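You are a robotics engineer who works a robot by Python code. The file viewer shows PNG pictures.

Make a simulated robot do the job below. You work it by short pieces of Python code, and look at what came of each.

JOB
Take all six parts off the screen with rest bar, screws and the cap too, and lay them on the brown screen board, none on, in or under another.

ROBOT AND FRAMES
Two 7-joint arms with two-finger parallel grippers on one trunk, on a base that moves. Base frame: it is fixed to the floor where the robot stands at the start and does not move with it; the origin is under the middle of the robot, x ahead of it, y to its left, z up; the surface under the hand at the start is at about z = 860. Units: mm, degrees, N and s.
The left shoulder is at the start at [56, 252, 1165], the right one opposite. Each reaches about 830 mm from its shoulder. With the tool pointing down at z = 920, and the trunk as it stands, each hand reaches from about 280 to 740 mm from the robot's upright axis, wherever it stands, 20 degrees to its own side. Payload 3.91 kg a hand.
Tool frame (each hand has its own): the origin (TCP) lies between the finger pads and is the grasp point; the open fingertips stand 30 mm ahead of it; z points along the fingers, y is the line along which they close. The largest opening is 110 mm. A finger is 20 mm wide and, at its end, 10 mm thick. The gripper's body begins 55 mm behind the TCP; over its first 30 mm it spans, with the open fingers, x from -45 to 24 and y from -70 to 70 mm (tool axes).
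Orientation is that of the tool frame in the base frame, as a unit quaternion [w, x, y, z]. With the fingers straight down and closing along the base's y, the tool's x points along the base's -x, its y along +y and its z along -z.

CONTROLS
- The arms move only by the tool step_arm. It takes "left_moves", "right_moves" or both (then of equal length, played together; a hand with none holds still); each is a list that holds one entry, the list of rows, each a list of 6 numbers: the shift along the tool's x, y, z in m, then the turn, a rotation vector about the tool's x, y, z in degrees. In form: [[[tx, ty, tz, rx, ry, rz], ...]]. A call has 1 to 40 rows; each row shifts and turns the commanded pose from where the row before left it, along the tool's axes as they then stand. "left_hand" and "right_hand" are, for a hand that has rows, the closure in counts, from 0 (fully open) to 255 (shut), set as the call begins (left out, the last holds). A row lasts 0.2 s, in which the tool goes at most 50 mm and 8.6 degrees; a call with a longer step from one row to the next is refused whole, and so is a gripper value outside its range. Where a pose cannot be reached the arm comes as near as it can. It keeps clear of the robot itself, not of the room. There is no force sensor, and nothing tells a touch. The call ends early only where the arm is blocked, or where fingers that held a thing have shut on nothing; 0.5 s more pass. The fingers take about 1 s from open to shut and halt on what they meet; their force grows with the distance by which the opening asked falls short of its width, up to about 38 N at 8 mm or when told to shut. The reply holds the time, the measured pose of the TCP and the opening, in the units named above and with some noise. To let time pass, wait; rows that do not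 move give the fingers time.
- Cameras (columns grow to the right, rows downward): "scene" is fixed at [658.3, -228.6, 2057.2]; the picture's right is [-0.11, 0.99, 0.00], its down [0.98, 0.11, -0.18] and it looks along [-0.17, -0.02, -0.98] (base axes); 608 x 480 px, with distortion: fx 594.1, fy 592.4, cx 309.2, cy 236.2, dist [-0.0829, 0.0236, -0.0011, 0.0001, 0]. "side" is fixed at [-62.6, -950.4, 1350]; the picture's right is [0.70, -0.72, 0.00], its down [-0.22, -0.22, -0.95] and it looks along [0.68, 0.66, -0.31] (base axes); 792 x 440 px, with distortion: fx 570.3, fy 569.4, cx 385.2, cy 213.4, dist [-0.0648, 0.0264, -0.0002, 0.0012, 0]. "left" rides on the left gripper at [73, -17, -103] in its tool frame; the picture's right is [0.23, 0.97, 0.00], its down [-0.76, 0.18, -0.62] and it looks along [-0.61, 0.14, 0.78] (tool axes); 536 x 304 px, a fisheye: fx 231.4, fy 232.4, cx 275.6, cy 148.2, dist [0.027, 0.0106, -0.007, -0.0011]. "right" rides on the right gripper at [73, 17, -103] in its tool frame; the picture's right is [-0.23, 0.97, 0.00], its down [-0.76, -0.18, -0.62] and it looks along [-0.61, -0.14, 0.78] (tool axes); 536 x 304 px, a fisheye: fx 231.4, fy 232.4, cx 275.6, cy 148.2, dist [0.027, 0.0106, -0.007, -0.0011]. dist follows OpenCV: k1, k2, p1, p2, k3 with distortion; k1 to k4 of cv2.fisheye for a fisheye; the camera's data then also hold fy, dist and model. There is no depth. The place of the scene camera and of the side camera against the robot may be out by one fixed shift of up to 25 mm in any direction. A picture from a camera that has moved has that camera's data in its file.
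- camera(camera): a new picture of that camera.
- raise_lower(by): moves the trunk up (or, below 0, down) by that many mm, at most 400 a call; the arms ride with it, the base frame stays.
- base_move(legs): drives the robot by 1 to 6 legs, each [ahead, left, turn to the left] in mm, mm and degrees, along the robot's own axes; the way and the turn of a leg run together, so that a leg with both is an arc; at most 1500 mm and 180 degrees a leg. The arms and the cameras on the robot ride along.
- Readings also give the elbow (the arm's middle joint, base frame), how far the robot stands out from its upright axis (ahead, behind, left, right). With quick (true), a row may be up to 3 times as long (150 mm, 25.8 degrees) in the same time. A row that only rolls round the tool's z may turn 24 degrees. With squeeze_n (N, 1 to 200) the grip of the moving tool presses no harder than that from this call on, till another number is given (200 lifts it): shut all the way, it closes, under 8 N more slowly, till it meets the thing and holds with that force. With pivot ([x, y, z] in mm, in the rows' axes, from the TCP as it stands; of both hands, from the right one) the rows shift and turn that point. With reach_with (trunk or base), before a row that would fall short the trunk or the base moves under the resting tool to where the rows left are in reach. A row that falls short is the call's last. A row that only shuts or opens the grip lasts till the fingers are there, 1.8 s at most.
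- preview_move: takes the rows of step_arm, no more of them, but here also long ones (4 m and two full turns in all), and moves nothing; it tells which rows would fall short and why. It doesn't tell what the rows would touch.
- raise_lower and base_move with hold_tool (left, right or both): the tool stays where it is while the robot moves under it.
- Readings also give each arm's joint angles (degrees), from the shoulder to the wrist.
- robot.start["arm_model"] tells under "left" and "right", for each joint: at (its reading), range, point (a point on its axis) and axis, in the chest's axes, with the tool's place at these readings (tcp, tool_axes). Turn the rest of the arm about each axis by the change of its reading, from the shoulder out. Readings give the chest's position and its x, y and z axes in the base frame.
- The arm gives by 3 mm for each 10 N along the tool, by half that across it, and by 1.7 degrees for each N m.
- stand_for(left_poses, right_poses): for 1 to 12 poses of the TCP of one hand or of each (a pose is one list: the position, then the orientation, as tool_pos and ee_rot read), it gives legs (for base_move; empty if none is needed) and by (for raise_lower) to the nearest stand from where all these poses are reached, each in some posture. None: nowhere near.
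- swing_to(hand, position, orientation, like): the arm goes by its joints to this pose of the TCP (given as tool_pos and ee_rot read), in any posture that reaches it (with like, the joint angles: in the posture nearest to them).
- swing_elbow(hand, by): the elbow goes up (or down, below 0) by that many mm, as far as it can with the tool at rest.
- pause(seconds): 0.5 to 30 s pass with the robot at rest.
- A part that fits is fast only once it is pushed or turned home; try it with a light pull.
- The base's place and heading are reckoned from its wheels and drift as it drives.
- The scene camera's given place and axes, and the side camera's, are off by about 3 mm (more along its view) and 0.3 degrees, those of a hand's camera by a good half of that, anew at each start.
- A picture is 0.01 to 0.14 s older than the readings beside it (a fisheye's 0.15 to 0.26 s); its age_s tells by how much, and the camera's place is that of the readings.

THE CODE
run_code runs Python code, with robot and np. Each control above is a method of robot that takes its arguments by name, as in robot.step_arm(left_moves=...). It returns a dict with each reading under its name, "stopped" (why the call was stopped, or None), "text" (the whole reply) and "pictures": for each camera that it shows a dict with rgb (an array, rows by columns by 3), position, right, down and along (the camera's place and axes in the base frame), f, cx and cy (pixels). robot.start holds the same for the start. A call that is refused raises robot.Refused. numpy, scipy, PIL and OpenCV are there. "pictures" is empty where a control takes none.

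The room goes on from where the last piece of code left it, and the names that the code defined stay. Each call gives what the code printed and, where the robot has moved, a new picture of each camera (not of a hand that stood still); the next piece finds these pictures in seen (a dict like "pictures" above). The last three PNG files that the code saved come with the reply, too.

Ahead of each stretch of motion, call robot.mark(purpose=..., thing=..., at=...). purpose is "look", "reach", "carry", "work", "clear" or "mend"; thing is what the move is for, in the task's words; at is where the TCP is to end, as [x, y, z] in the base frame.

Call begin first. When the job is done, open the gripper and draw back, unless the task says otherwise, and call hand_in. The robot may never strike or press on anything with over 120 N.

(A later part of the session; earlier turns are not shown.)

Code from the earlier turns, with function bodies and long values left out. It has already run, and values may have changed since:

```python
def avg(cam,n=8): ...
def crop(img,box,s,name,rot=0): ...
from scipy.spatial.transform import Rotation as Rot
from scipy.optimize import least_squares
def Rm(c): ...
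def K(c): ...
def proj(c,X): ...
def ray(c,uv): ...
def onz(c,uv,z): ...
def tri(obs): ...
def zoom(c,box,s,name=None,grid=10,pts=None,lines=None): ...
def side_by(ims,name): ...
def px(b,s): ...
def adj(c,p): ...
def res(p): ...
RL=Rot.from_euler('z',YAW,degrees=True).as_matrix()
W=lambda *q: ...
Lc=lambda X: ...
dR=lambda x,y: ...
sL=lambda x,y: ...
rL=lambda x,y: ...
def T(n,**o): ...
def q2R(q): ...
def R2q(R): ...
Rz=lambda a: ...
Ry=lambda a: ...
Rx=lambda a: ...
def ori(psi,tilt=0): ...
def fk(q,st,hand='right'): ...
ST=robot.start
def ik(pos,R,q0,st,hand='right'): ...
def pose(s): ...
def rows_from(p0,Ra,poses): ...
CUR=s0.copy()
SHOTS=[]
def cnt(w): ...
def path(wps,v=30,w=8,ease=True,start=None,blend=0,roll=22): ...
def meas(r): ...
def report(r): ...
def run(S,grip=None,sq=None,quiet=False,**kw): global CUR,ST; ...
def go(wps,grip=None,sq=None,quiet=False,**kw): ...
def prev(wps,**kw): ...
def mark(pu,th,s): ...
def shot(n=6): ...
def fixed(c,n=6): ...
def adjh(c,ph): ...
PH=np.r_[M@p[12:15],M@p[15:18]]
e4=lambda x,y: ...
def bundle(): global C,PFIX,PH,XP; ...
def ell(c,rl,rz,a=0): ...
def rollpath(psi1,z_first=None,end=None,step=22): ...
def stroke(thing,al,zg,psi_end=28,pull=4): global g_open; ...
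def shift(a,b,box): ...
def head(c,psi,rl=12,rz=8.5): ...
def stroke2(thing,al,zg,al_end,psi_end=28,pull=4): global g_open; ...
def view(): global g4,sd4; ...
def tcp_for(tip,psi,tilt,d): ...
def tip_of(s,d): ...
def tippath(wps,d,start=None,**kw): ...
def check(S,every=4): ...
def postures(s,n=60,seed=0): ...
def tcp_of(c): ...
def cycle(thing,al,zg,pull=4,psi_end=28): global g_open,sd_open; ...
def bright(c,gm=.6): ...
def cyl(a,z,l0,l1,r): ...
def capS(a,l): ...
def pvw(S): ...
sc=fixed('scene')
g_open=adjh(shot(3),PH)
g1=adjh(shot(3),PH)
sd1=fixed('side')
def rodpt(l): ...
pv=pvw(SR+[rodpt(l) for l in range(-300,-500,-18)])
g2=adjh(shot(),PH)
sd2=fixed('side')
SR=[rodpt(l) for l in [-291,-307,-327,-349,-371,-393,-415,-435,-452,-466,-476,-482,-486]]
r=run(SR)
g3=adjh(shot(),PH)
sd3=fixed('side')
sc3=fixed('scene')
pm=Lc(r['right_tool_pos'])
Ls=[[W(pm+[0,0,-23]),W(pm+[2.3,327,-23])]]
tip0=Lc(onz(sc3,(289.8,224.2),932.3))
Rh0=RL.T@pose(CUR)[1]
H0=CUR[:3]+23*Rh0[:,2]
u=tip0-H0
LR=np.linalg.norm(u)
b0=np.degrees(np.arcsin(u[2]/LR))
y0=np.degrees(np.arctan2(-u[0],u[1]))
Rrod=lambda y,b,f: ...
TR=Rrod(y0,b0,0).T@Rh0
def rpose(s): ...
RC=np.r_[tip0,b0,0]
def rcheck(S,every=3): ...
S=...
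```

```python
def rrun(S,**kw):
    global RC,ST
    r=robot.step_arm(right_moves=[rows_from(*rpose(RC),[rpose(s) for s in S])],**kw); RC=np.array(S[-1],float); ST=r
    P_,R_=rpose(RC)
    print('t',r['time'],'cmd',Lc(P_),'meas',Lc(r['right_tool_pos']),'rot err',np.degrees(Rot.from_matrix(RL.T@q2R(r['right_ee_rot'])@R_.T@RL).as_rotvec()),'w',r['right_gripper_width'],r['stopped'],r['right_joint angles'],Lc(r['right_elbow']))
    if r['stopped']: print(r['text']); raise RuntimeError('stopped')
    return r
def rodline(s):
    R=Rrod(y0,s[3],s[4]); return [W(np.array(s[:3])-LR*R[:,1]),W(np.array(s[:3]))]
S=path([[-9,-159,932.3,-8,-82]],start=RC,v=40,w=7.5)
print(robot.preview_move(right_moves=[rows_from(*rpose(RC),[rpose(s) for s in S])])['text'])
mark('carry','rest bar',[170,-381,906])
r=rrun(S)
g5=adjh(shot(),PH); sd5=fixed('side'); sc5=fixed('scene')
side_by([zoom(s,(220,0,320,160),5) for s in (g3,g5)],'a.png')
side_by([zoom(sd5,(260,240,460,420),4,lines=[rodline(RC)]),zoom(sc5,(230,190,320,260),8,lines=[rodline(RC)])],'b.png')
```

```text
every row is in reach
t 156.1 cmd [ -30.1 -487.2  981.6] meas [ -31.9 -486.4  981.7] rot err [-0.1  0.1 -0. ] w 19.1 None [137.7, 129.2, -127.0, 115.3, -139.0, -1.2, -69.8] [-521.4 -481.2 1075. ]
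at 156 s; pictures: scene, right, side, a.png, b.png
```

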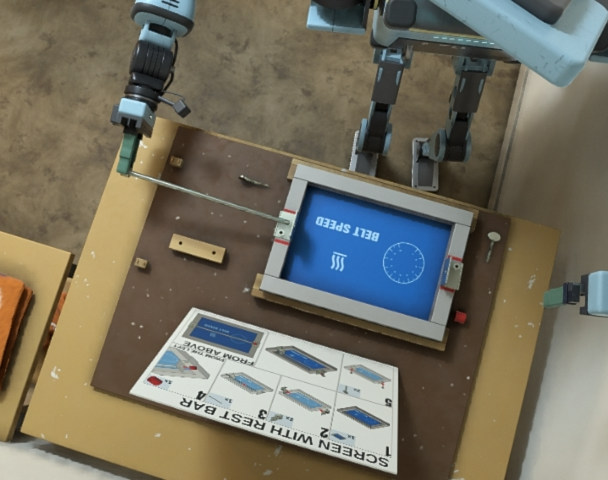

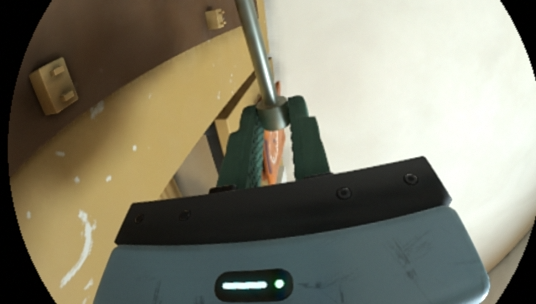

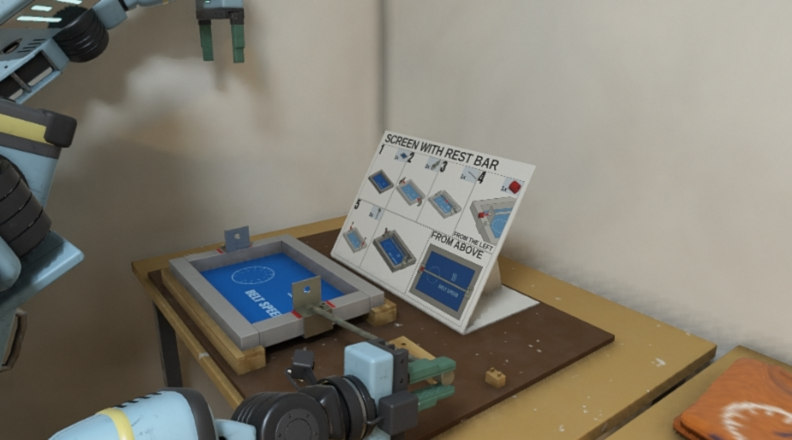

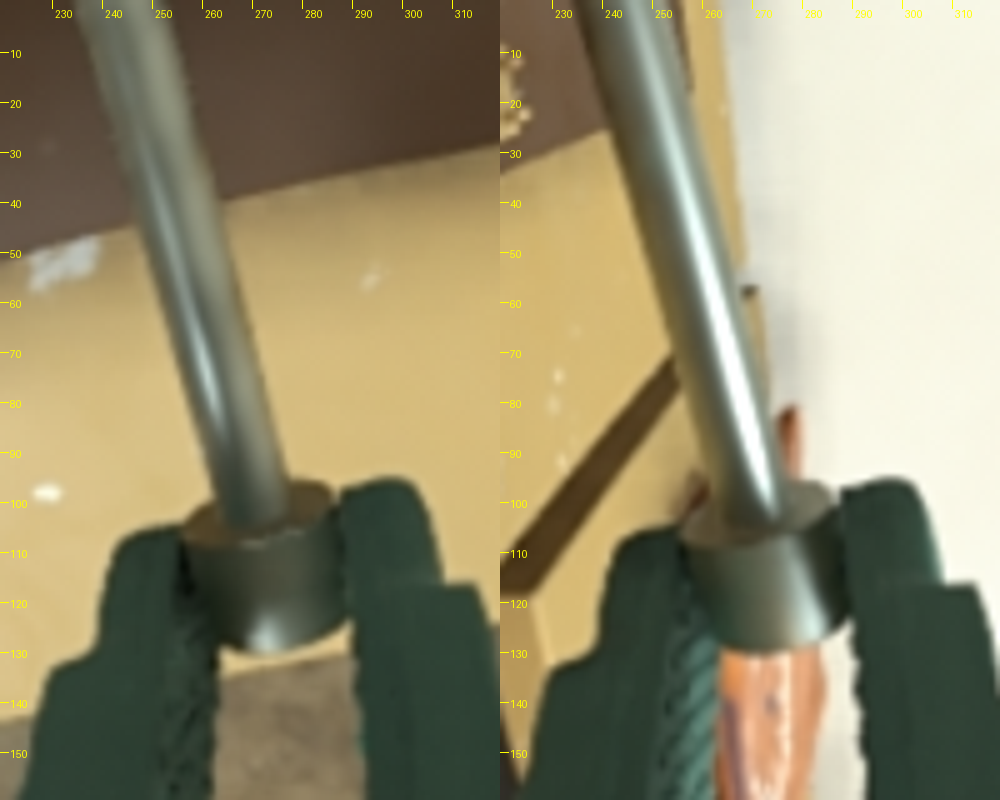

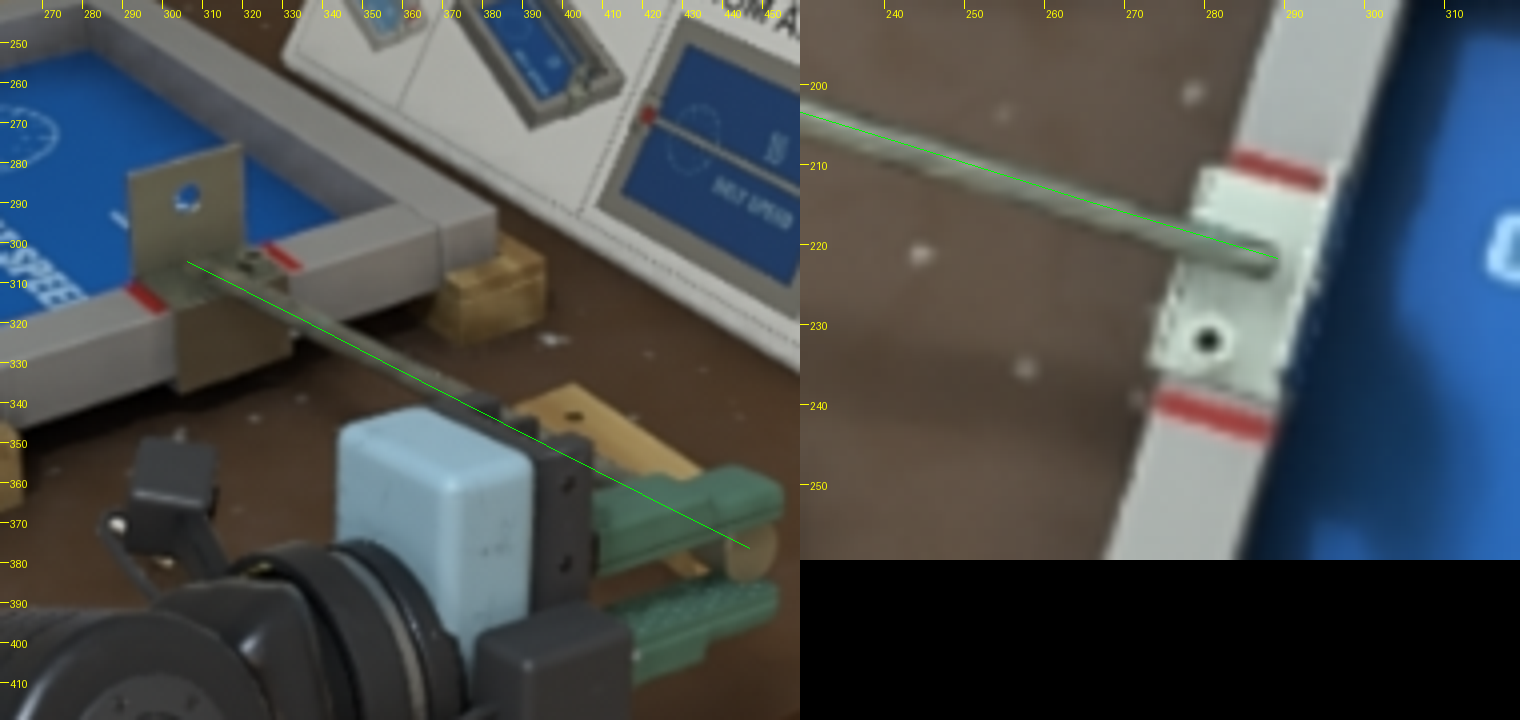

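```python
S=[np.array([-9,-159-d*.1,932.3+d,-8,-82]) for d in (3,9,17,25,31,35)]
print(robot.preview_move(right_moves=[rows_from(*rpose(RC),[rpose(s) for s in S])])['text'])
r=rrun(S)
g6=adjh(shot(),PH); sd5=fixed('side'); sc5=fixed('scene')
side_by([zoom(s,(220,0,320,160),5) for s in (g5,g6)],'a.png')
side_by([zoom(sd5,(260,240,460,420),4,lines=[rodline(RC)]),zoom(sc5,(230,190,320,260),8,lines=[rodline(RC)])],'b.png')
```

```text
every row is in reach
t 157.8 cmd [ -30.1 -490.7 1016.6] meas [ -31.8 -491.1 1016. ] rot err [ 0.1 -0.  -0. ] w 19.1 None [130.8, 127.7, -118.6, 117.3, -135.9, 0.0, -67.3] [-524.2 -489.9 1097.7]
at 158 s; pictures: scene, right, side, a.png, b.png
```

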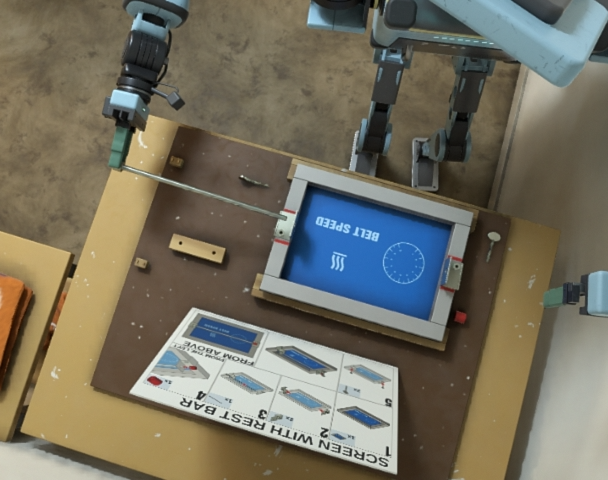

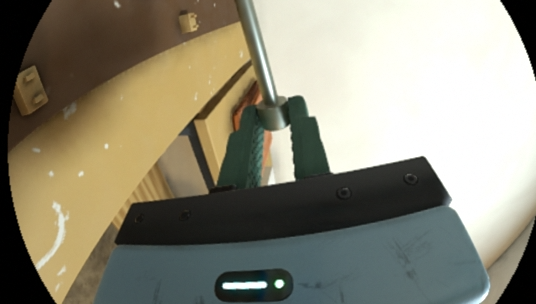

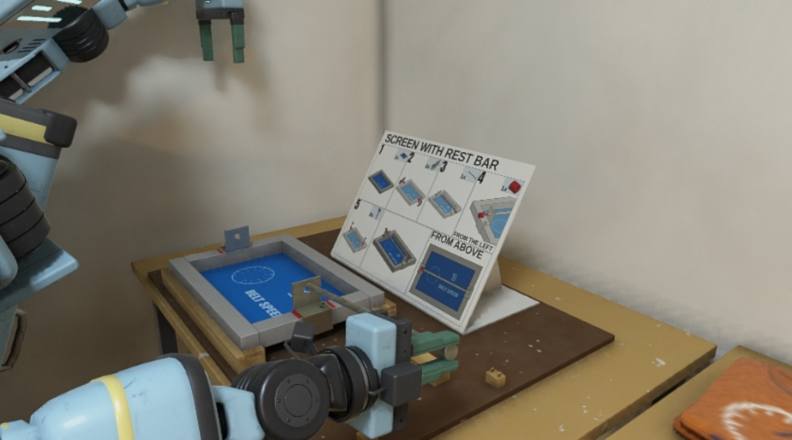

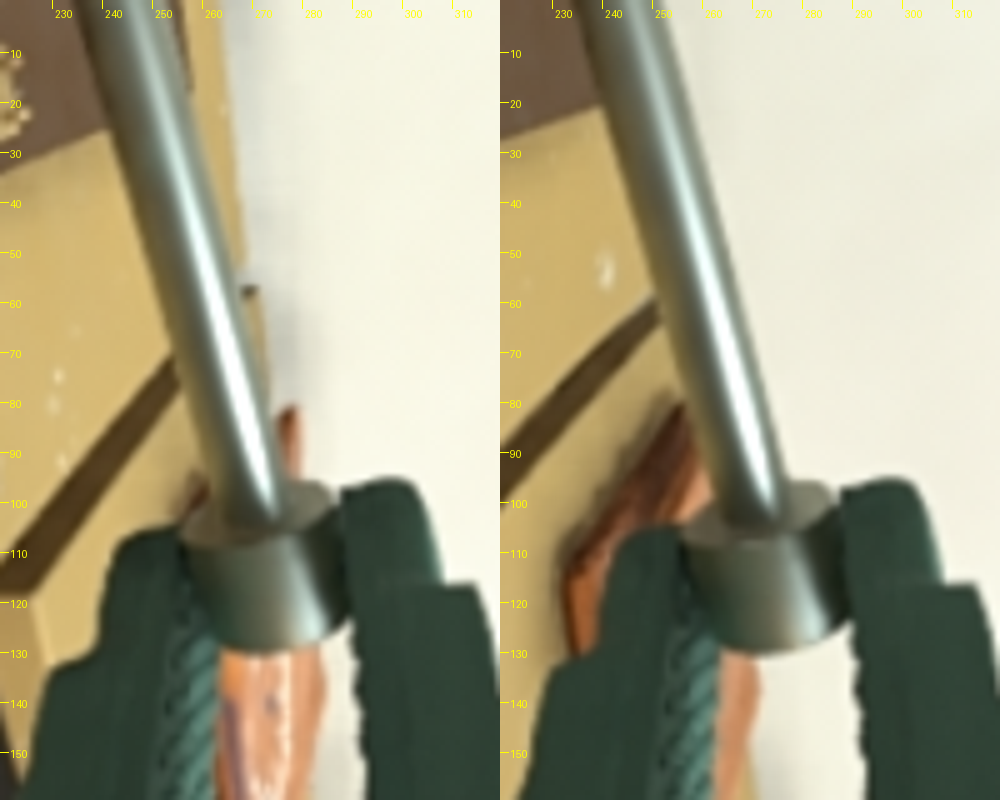

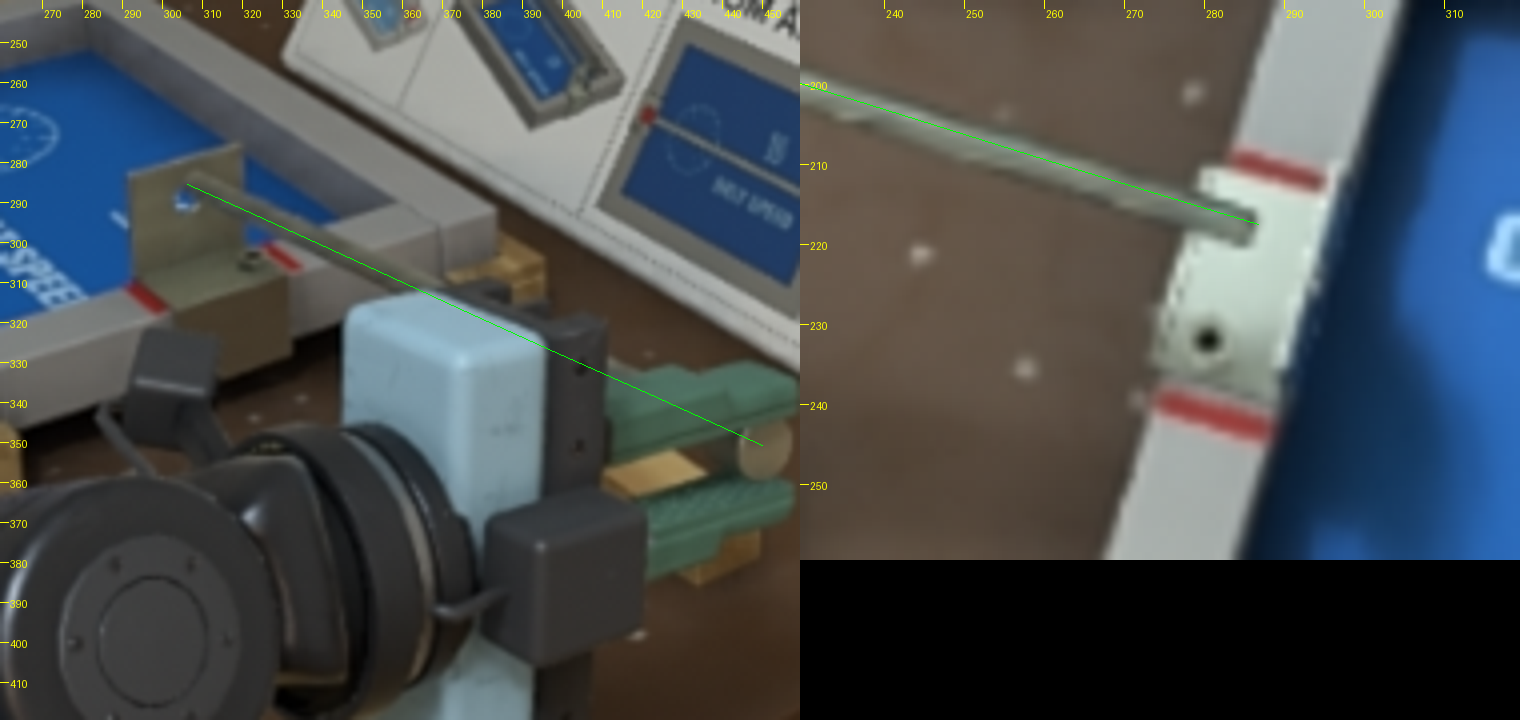

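```python
S1=path([[50,-168,967,-8.5,-82],[110,-125,964,-10.5,-82],[166,-62,950,-13,-82],[168,-56,925,-14.5,-82],[168,-56,890,-16.5,-82]],start=RC,v=15,w=7,blend=1.5)
S2=[np.array([168,-56,z,-17,-82]) for z in (883,878.5)]
S2+=path([[170,-54,877.4,-10,-35],[171,-52,877.4,-3,0]],start=S2[-1],v=15,w=6.5)+[np.array([171,-52,877.4,b,0]) for b in(-1.8,-.9)]
rcheck(S1,4)
rows=rows_from(*rpose(RC),[rpose(s) for s in (S1+S2)]); print(len(rows))
print(robot.preview_move(right_moves=[rows_from(*rpose(RC),[rpose(s) for s in (S1[1::2]+S2)])])['text'])
```

```text
20 rows; max 15.025346605815278 0.8461640613285049
[  -1.7 -163.2  967.3   -8.1  -82. ] tcp [ -22.7 -491.4 1017. ] q [ 132.5  126.4 -119.3  116.3 -136.     0.9  -67.4] 0.0 elb [-515.  -491.7 1094. ] wr [-210.4 -501.6 1044.8]
[  55.  -161.7  966.6   -8.7  -82. ] tcp [  33.9 -489.3 1020.2] q [ 144.7  118.9 -126.9  109.9 -138.2    5.5  -66.2] 0.0 elb [-461.  -502.2 1077. ] wr [-153.7 -499.2 1048.2]
[ 102.9 -129.3  964.   -10.3  -82. ] tcp [  81.8 -455.3 1026.4] q [ 164.1  115.5 -141.4  108.7 -149.    14.1  -59.6] 0.0 elb [-412.5 -499.6 1052.1] wr [-105.8 -464.5 1054.6]
[143.2 -87.6 955.7 -12.  -82. ] tcp [ 122.1 -411.7 1027.7] q [ 165.6  105.5 -147.   109.2 -164.    18.3  -38.7] 21.3 elb [-373.  -509.6 1091. ] wr [ -74.9 -431.5 1073.5]
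[167.4 -57.7 926.5 -14.4 -82. ] tcp [ 146.3 -378.4 1012.1] q [ 162.    97.4 -147.   109.  -164.    20.7  -33.5] 51.0 elb [-345.4 -512.  1127.5] wr [ -56.6 -411.2 1086.3]
[168.  -56.  890.  -16.5 -82. ] tcp [ 146.9 -373.3  987.3] q [ 159.9   97.3 -147.   108.9 -164.    20.1  -35.4] 65.7 elb [-346.4 -512.2 1127.8] wr [ -59.2 -412.1 1075.6]
right hand would fall short: row 11, 12, 13, 14, 15, 16, 17, 18, 19, 20 (row 11: joint 1, 3 at its end (1 is at the shoulder); short by 9.0 mm and 0.0 degrees; another posture of the arm reaches the last pose; with reach_with the robot looks for a place from which the rows are in reach)
38
right hand would fall short: row 6, 7, 8, 9, 10, 11 (row 6: joint 1, 3 at its end (1 is at the shoulder); short by 24.0 mm and 1.0 degrees; another posture of the arm reaches the last pose; with reach_with the robot looks for a place from which the rows are in reach)
at 158 s; pictures: scene, side
```

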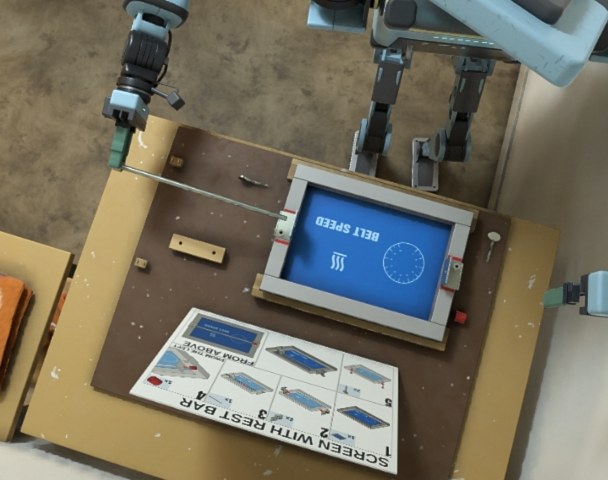

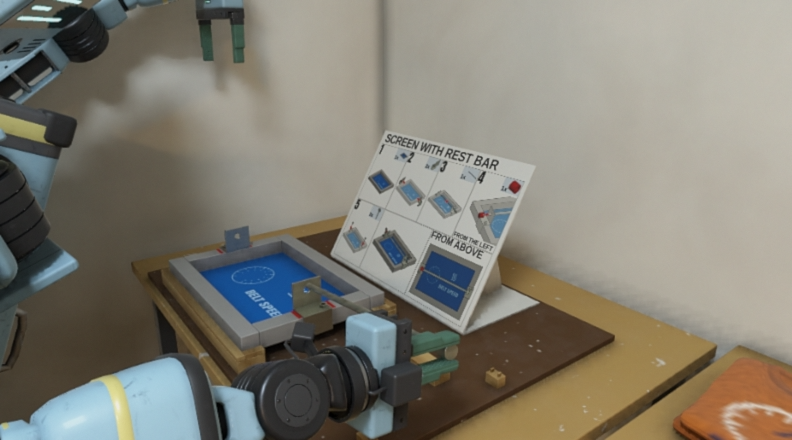

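```python
def rpv(S): return robot.preview_move(right_moves=[rows_from(*rpose(RC),[rpose(s) for s in S])])['text']
CAND={}
for zt,b in ((970,-14),(975,-17),(990,-17),(1005,-17),(1020,-17)):
    S1=path([[35,-172,zt,b*.8,-82],[105,-130,zt,b,-82],[164,-64,zt-12,b,-82],[168,-56,zt-50,b,-82],[168,-56,890,-17,-82]],start=RC,v=15,w=2.2,blend=1.5)
    CAND[zt]=S1; print(zt,b,len(S1),max(rpose(s)[0][2] for s in S1).round(),rpv(S1)); print('    ',rpv(S1+S2[1::2]))
```

```text
970 -14 21 1051.0 right hand would fall short: row 12, 13, 14, 15, 16, 17, 18, 19, 20 (row 12: joint 1, 3 at its end (1 is at the shoulder); short by 3.0 mm and 0.0 degrees; another posture of the arm reaches the last pose; with reach_with the robot looks for a place from which the rows are in reach)
     right hand would fall short: row 12, 13, 14, 15, 16, 17, 18, 19, 20, 21, 22, 23, 24 (row 12: joint 1, 3 at its end (1 is at the shoulder); short by 3.0 mm and 0.0 degrees; another posture of the arm reaches the last pose; with reach_with the robot looks for a place from which the rows are in reach)
975 -17 21 1073.0 right hand would fall short: row 13, 14, 15, 16, 17, 18, 19, 20, 21 (row 13: joint 1, 3, 5 at its end (1 is at the shoulder); short by 6.0 mm and 0.0 degrees; another posture of the arm reaches the last pose; with reach_with the robot looks for a place from which the rows are in reach)
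     right hand would fall short: row 13, 14, 15, 16, 17, 18, 19, 20, 21, 22, 23, 24 (row 13: joint 1, 3, 5 at its end (1 is at the shoulder); short by 6.0 mm and 0.0 degrees; another posture of the arm reaches the last pose; with reach_with the robot looks for a place from which the rows are in reach)
990 -17 22 1088.0 right hand would fall short: row 14, 15, 16, 17, 18, 19, 20, 21, 22 (row 14: joint 1, 3, 5 at its end (1 is at the shoulder); short by 8.0 mm and 0.0 degrees; another posture of the arm reaches the last pose; with reach_with the robot looks for a place from which the rows are in reach)
     right hand would fall short: row 14, 15, 16, 17, 18, 19, 20, 21, 22, 23, 24, 25 (row 14: joint 1, 3, 5 at its end (1 is at the shoulder); short by 8.0 mm and 0.0 degrees; another posture of the arm reaches the last pose; with reach_with the robot looks for a place from which the rows are in reach)
1005 -17 24 1103.0 right hand would fall short: row 16, 17, 18, 19, 20, 21, 22, 23, 24 (row 16: joint 1, 3, 5 at its end (1 is at the shoulder); short by 11.0 mm and 0.0 degrees; another posture of the arm reaches the last pose; with reach_with the robot looks for a place from which the rows are in reach)
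     right hand would fall short: row 16, 17, 18, 19, 20, 21, 22, 23, 24, 25, 26, 27 (row 16: joint 1, 3, 5 at its end (1 is at the shoulder); short by 11.0 mm and 0.0 degrees; another posture of the arm reaches the last pose; with reach_with the robot looks for a place from which the rows are in reach)
1020 -17 25 1118.0 right hand would fall short: row 17, 18, 19, 20, 21, 22, 23, 24, 25 (row 17: joint 1, 3, 5 at its end (1 is at the shoulder); short by 10.0 mm and 0.0 degrees; another posture of the arm reaches the last pose; with reach_with the robot looks for a place from which the rows are in reach)
     right hand would fall short: row 17, 18, 19, 20, 21, 22, 23, 24, 25, 26, 27, 28 (row 17: joint 1, 3, 5 at its end (1 is at the shoulder); short by 10.0 mm and 0.0 degrees; another posture of the arm reaches the last pose; with reach_with the robot looks for a place from which the rows are in reach)
at 158 s; pictures: scene, side
```

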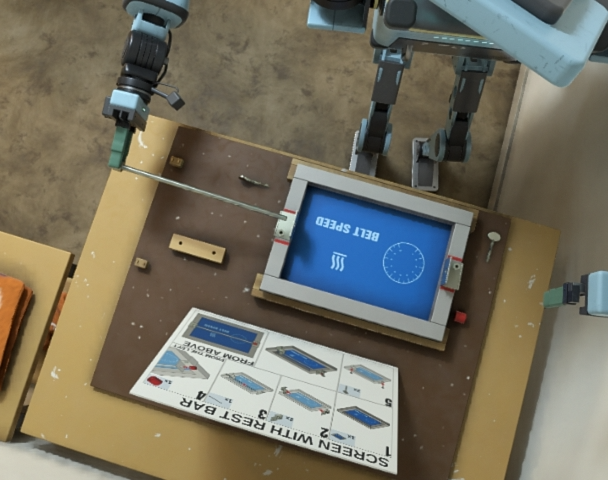

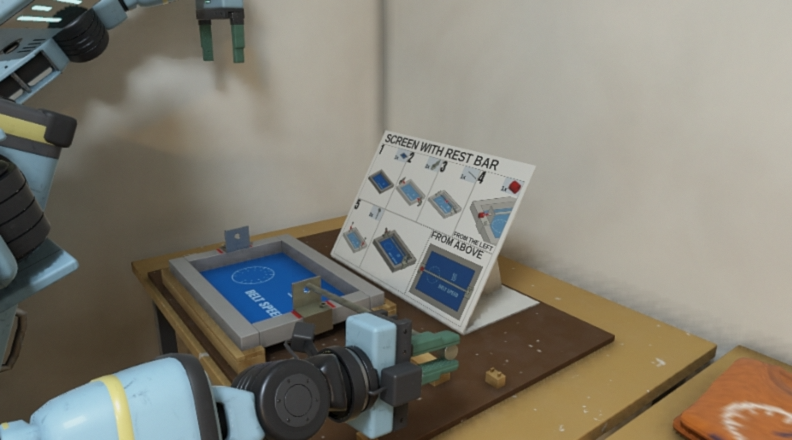

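```python
CAND={}
V={'fast':([[50,-168,975,-9,-82],[110,-125,975,-11,-82],[166,-62,965,-13,-82],[168,-56,925,-15,-82],[168,-56,890,-17,-82]],35),
'a first':([[60,-170,975,-11,-82],[160,-160,975,-15,-82],[168,-110,940,-17,-82],[168,-56,890,-17,-82]],18),
'a first 74':([[60,-170,975,-11,-75],[160,-160,975,-15,-74],[168,-110,940,-17,-74],[168,-56,890,-17,-74]],18),
'l first':([[20,-165,995,-11,-82],[60,-70,1000,-15,-82],[160,-58,985,-17,-82],[168,-56,940,-17,-82],[168,-56,890,-17,-82]],18),
'r90':([[50,-168,985,-11,-88],[110,-125,985,-13,-90],[166,-62,975,-15,-90],[168,-56,925,-17,-86],[168,-56,890,-17,-82]],18),
'r72':([[50,-168,985,-11,-74],[110,-125,985,-13,-72],[166,-62,975,-15,-72],[168,-56,925,-17,-72],[168,-56,890,-17,-72]],18),
}
for k,(w_,v) in V.items():
    CAND[k]=path(w_,start=RC,v=v,w=4,blend=1); print(k,len(CAND[k]),rpv(CAND[k])[:170])
```

```text
fast 10 right hand would fall short: row 6, 7, 8, 9, 10 (row 6: joint 1, 3 at its end (1 is at the shoulder); short by 23.0 mm and 1.0 degrees; another posture of the arm reaches
a first 18 right hand would fall short: row 12, 13, 14, 15, 16, 17, 18 (row 12: joint 3, 5 at its end (1 is at the shoulder); short by 19.0 mm and 1.0 degrees; another posture of th
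a first 74 18 right hand would fall short: row 14, 15, 16, 17, 18 (row 14: joint 3, 5 at its end (1 is at the shoulder); short by 9.0 mm and 0.0 degrees; another posture of the arm rea
l first 20 right hand would fall short: row 14, 15, 16, 17, 18, 19, 20 (row 14: joint 1, 3, 5 at its end (1 is at the shoulder); short by 17.0 mm and 1.0 degrees; another posture of
r90 18 right hand would fall short: row 9, 10, 11, 12, 13, 15, 16, 17 (row 9: joint 1, 5 at its end (1 is at the shoulder); short by 9.0 mm and 0.0 degrees; another posture of t
r72 18 right hand would fall short: row 15 (row 15: joint 5 at its end (1 is at the shoulder); short by 11.0 mm and 1.0 degrees; another posture of the arm reaches the last pose
at 158 s; pictures: scene, side
```

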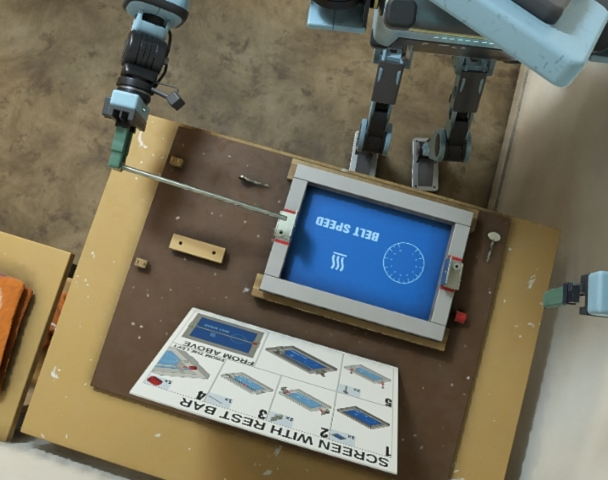

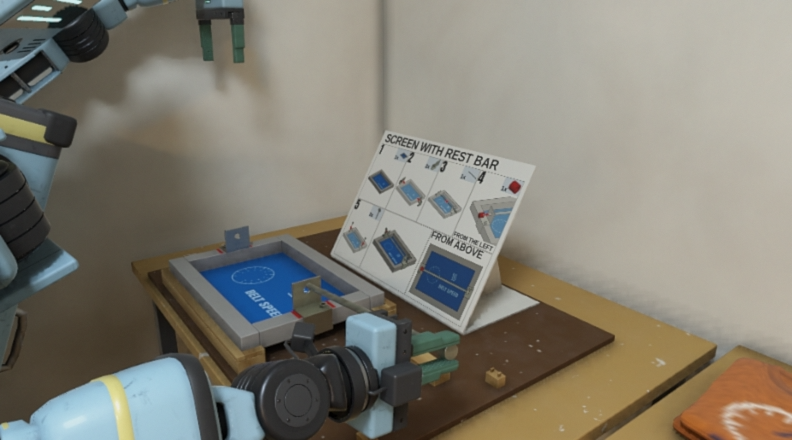

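```python
def ik_el(pos,R,q0,ez):
    rg=np.array(robot.start['arm_model']['right']['range'])
    def f(q):
        a,b,P=fk(q,ST); return np.r_[a-pos,300*Rot.from_matrix(b.T@R).as_rotvec(),P[3][2]-ez,.002*(q-q0)]
    s=least_squares(f,q0,bounds=(rg[:,0],rg[:,1])); return s.x,np.linalg.norm(s.fun[:7])
S1=path([[50,-168,967,-8.5,-82],[110,-125,964,-10.5,-82],[166,-62,950,-13,-82],[168,-56,925,-14.5,-82],[168,-56,890,-16.5,-82]],start=RC,v=15,w=7,blend=1.5)
for ez in (1160,1190,1220):
    q=np.array(ST['right_joint angles'])
    for z in np.linspace(1100,ez,6): q,e=ik_el(*rpose(RC),q,z)
    print(ez,q,e)
    for i,s in enumerate(S1+S2):
        q,e=ik(*rpose(s),q,ST)
        if i%5==2: print('   ',i,q,round(e,1),Lc(fk(q,ST)[2][3]))
```

```text
1160 [ 111.4  122.2 -111.   117.2  -85.3  -13.1 -110.9] 1.0853993601963633e-05
    2 [ 112.   116.  -110.2  112.5  -77.3  -12.8 -117. ] 0.0 [-468.8 -512.3 1157.7]
    7 [ 107.1  104.6 -104.4  109.   -49.3  -16.7 -142.2] 0.0 [-402.2 -519.  1163.2]
    12 [ 105.3   94.1 -100.9  108.1  -27.9  -23.6 -163.7] 0.0 [-341.8 -513.3 1157.5]
    17 [ 103.4   86.5 -102.3  106.1  -28.   -30.6 -166.1] 0.0 [-299.9 -502.4 1148.5]
    22 [ 102.3   84.7 -103.6  105.2  -25.   -32.  -169.1] 0.0 [-290.7 -499.1 1144.9]
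    27 [ 112.    79.5 -100.4   99.3   49.3  -43.1 -226.7] 0.0 [-260.  -486.9 1155.4]
    32 [ 113.3   64.1  -97.5   72.1   85.2  -68.  -251.9] 0.0 [-184.7 -438.  1158.1]
    37 [ 109.    50.6  -95.8   44.    97.8  -80.9 -267.4] 0.0 [-132.4 -379.9 1140.6]
1190 [ 100.2  120.2 -105.6  117.2  -83.9  -19.6 -108.7] 1.968924708607855e-05
    2 [ 101.2  114.5 -103.9  112.5  -78.2  -17.9 -112.9] 0.0 [-458.3 -513.9 1181.7]
    7 [  99.3  104.2  -98.4  109.   -52.1  -18.3 -137.8] 0.0 [-398.2 -518.8 1173.1]
    12 [  98.3   94.1  -94.2  108.1  -28.6  -23.9 -162.5] 0.0 [-340.8 -513.2 1160.1]
    17 [  96.7   86.6  -95.3  106.1  -27.6  -30.4 -166.9] 0.0 [-300.8 -502.6 1146.5]
    22 [  95.7   84.8  -96.5  105.2  -24.5  -31.7 -170.2] 0.0 [-292.  -499.4 1141.9]
    27 [ 105.6   79.6  -93.    99.3   49.2  -44.1 -227.9] 0.0 [-261.2 -487.2 1149.3]
    32 [ 108.6   64.3  -90.2   72.1   82.4  -70.2 -252.2] 0.0 [-185.8 -438.5 1147.7]
    37 [ 106.2   50.6  -89.    44.1   93.2  -82.8 -267.2] 0.0 [-133.5 -380.3 1132.8]
1220 [  87.4  118.8  -98.9  117.2  -82.2  -26.5 -106.5] 3.519557684249362e-05
    2 [  88.3  113.6  -96.2  112.5  -78.   -23.5 -109.5] 0.0 [-444.4 -513.6 1206.9]
    7 [  88.5  104.   -90.   109.   -55.1  -20.6 -132.8] 0.0 [-392.5 -518.1 1186. ]
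    12 [  88.4   94.1  -84.9  108.1  -29.6  -24.3 -160.9] 0.0 [-339.5 -513.  1163.7]
    17 [  87.4   86.6  -85.5  106.1  -27.1  -30.1 -167.9] 0.0 [-301.9 -502.8 1143.7]
    22 [  86.5   84.8  -86.6  105.2  -23.8  -31.4 -171.8] 0.0 [-293.9 -499.7 1137.8]
    27 [  96.7   79.6  -82.8   99.3   49.   -45.4 -229.5] 0.0 [-262.8 -487.4 1141. ]
    32 [ 102.1   64.   -80.2   72.1   78.6  -73.2 -252.7] 0.0 [-187.  -438.2 1133.4]
    37 [ 102.4   50.4  -79.6   44.1   86.9  -85.5 -267.2] 0.0 [-134.6 -379.8 1121.9]
at 158 s; pictures: none, as the robot has not moved
```

```python
CAND={}
for f in (-80,-74,-70):
  for b in (-22,-28,-34):
    for lt in (-85,):
        w_=[[35,-170,968,b*.75,f],[110,-160,966,b,f],[164,-110,955,b,f],[168,lt,925,b,f],[168,lt,890,b,f]]
        S1=path(w_,start=RC,v=18,w=3.5,blend=1)
        S2=[np.array([168,lt,z,b,f]) for z in (883,878.5)]
        S2+=path([[170,lt+2,877.4,b*.6,-35],[171,lt+4,877.4,-3,0]],start=S2[-1],v=15,w=7)+[np.array([171,lt+4,877.4,bb,0]) for bb in(-1.8,-.9)]
        CAND[f,b]=(S1,S2); print(f,b,len(S1),len(S2),rpv((S1+S2)[:40])[:150])
```

```text
-80 -22 16 17 right hand would fall short: row 12, 13, 14, 15, 16, 18 (row 12: joint 3, 5 at its end (1 is at the shoulder); short by 10.0 mm and 0.0 degrees; anoth
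-80 -28 18 17 right hand would fall short: row 15, 16, 17, 19 (row 15: joint 1, 3, 5 at its end (1 is at the shoulder); short by 16.0 mm and 0.0 degrees; another po
-80 -34 19 18 right hand would fall short: row 16 (row 16: joint 5 at its end (1 is at the shoulder); short by 5.0 mm and 0.0 degrees; another posture of the arm re
-74 -22 17 16 right hand would fall short: row 15 (row 15: joint 5 at its end (1 is at the shoulder); short by 17.0 mm and 0.0 degrees; another posture of the arm r
-74 -28 18 17 right hand would fall short: row 17 (row 17: joint 5 at its end (1 is at the shoulder); short by 14.0 mm and 0.0 degrees; another posture of the arm r
-74 -34 19 17 every row is in reach
-70 -22 18 16 right hand would fall short: row 18 (row 18: joint 5 at its end (1 is at the shoulder); short by 8.0 mm and 0.0 degrees; another posture of the arm re
-70 -28 19 16 every row is in reach
-70 -34 20 16 every row is in reach
at 158 s; pictures: scene, side
```

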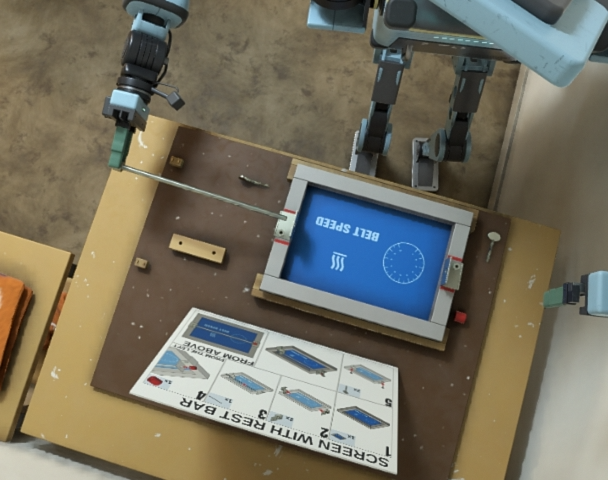

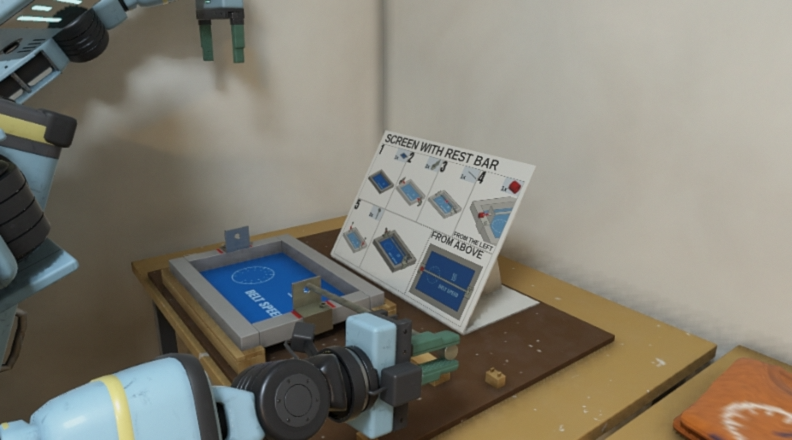

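```python
def ryaw(s): return y0+2.2*np.clip((s[0]+9)/170,0,1)
def rpose(s):
    R=Rrod(ryaw(s),s[3],s[4]); H=np.array(s[:3])-LR*R[:,1]; Rh=R@TR
    return W(H-23*Rh[:,2]),RL@Rh
def rodline(s):
    R=Rrod(ryaw(s),s[3],s[4]); return [W(np.array(s[:3])-LR*R[:,1]),W(np.array(s[:3]))]
ok=None
for f,b in ((-72,-35),(-70,-35),(-70,-38)):
    lt=-70
    S1=path([[35,-170,968,b*.75,-78],[110,-160,968,b,f],[160,-105,960,b,f],[164,-80,940,b,f]],start=RC,v=18,w=3.5,blend=1)
    S2=[np.array([164,l,z,b,f]) for l,z in ((-76,933),(-72,918),(lt,902),(lt,889),(lt,881),(lt,876))]
    S2+=path([[165,lt+1,876.5,b*.6,-35],[166,lt+2,877,-3,0]],start=S2[-1],v=15,w=7)+[np.array([166,lt+2,877,bb,0]) for bb in(-1.8,-.95)]
    t=rpv((S1+S2)[:40]); print(f,b,len(S1),len(S2),t)
    if 'every row' in t: ok=True; break
assert ok
robot.mark(purpose='carry',thing='rest bar',at=rpose(S2[-1])[0].tolist())
r=rrun(S1)
g6=adjh(shot(),PH); sd5=fixed('side'); sc5=fixed('scene')
side_by([zoom(s,(220,0,320,160),5) for s in (g5,g6)],'a.png')
side_by([zoom(sd5,(300,180,520,380),3,lines=[rodline(RC)]),zoom(sc5,(100,220,330,350),4,lines=[rodline(RC)])],'b.png')
print(rpv(S2))
```

```text
-72 -35 17 21 every row is in reach
t 161.6 cmd [ 153.8 -348.4 1136.1] meas [ 153.5 -349.8 1136.9] rot err [ 0.3 -0.2 -0.1] w 19.1 None [117.6, 85.0, -89.0, 113.2, -150.5, 47.3, -57.2] [-289.1 -500.4 1167.4]
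every row is in reach
at 162 s; pictures: scene, right, side, a.png, b.png
```

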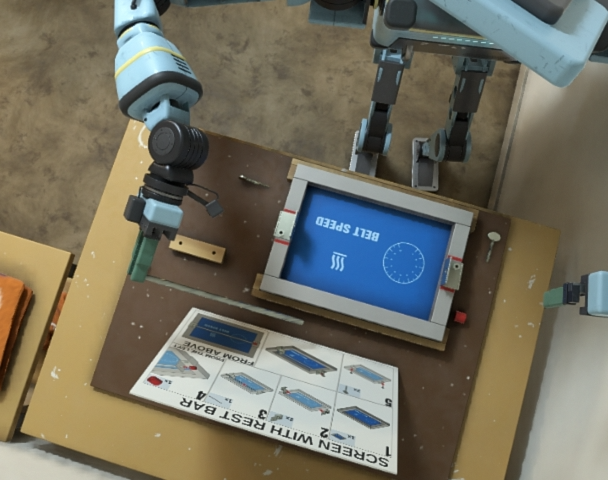

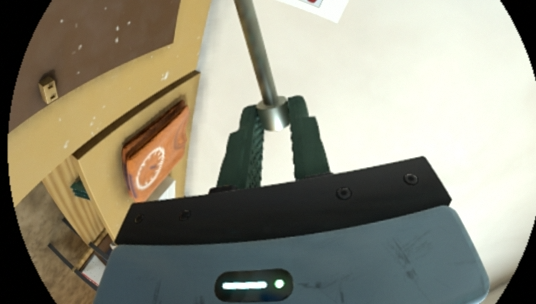

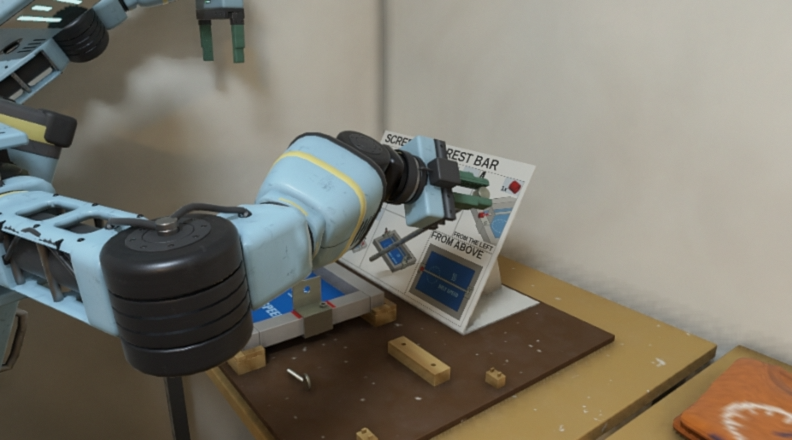

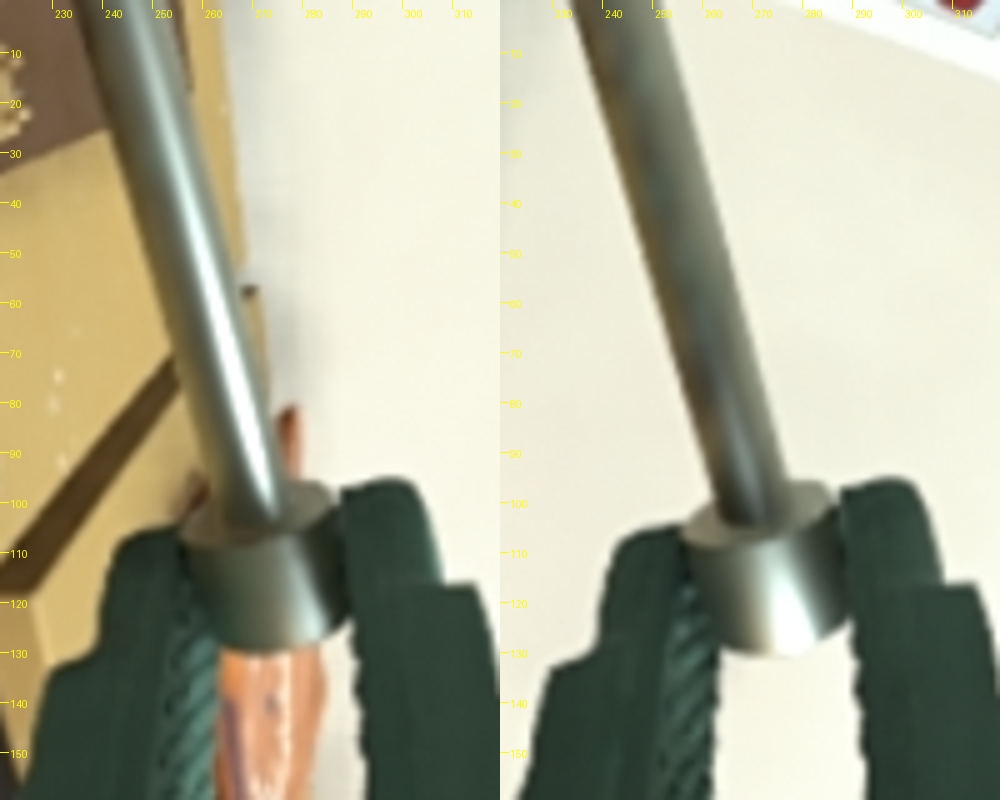

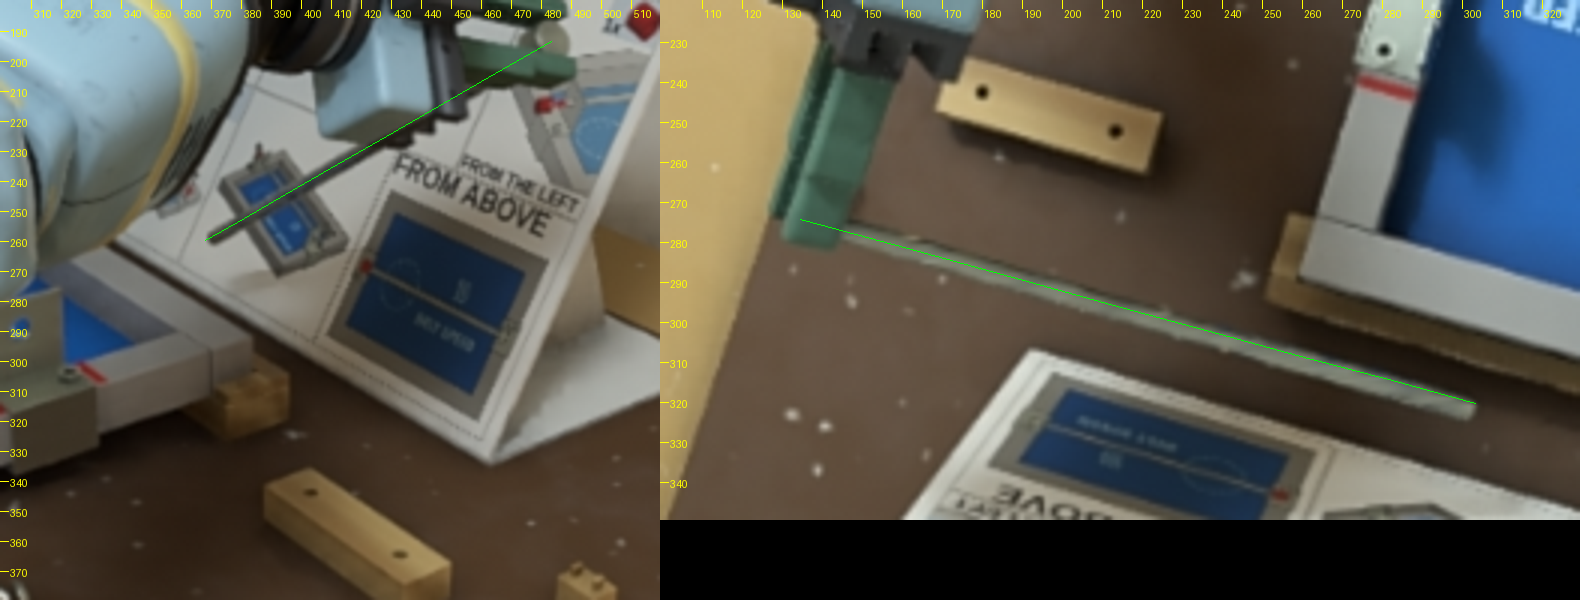

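```python
r=rrun(S2)
g6=adjh(shot(),PH); sd5=fixed('side'); sc5=fixed('scene'); print(tcp_of(SHOTS[-1]))
zoom(g6,(150,0,400,200),5,'a.png')
side_by([zoom(sd5,(340,240,560,420),3,lines=[rodline(RC)]),zoom(sc5,(100,220,330,350),4,lines=[rodline(RC)])],'b.png')
```

```text
t 166.2 cmd [ 180.4 -399.1  905.4] meas [ 179.  -399.8  905.3] rot err [-0.4 -0.  -0.3] w 19.1 None [102.0, 47.6, -76.7, 36.3, -95.7, 86.4, -94.2] [-128.2 -367.5 1118.8]
[ 179.2 -399.4  905.3]
at 166 s; pictures: scene, right, side, a.png, b.png
```

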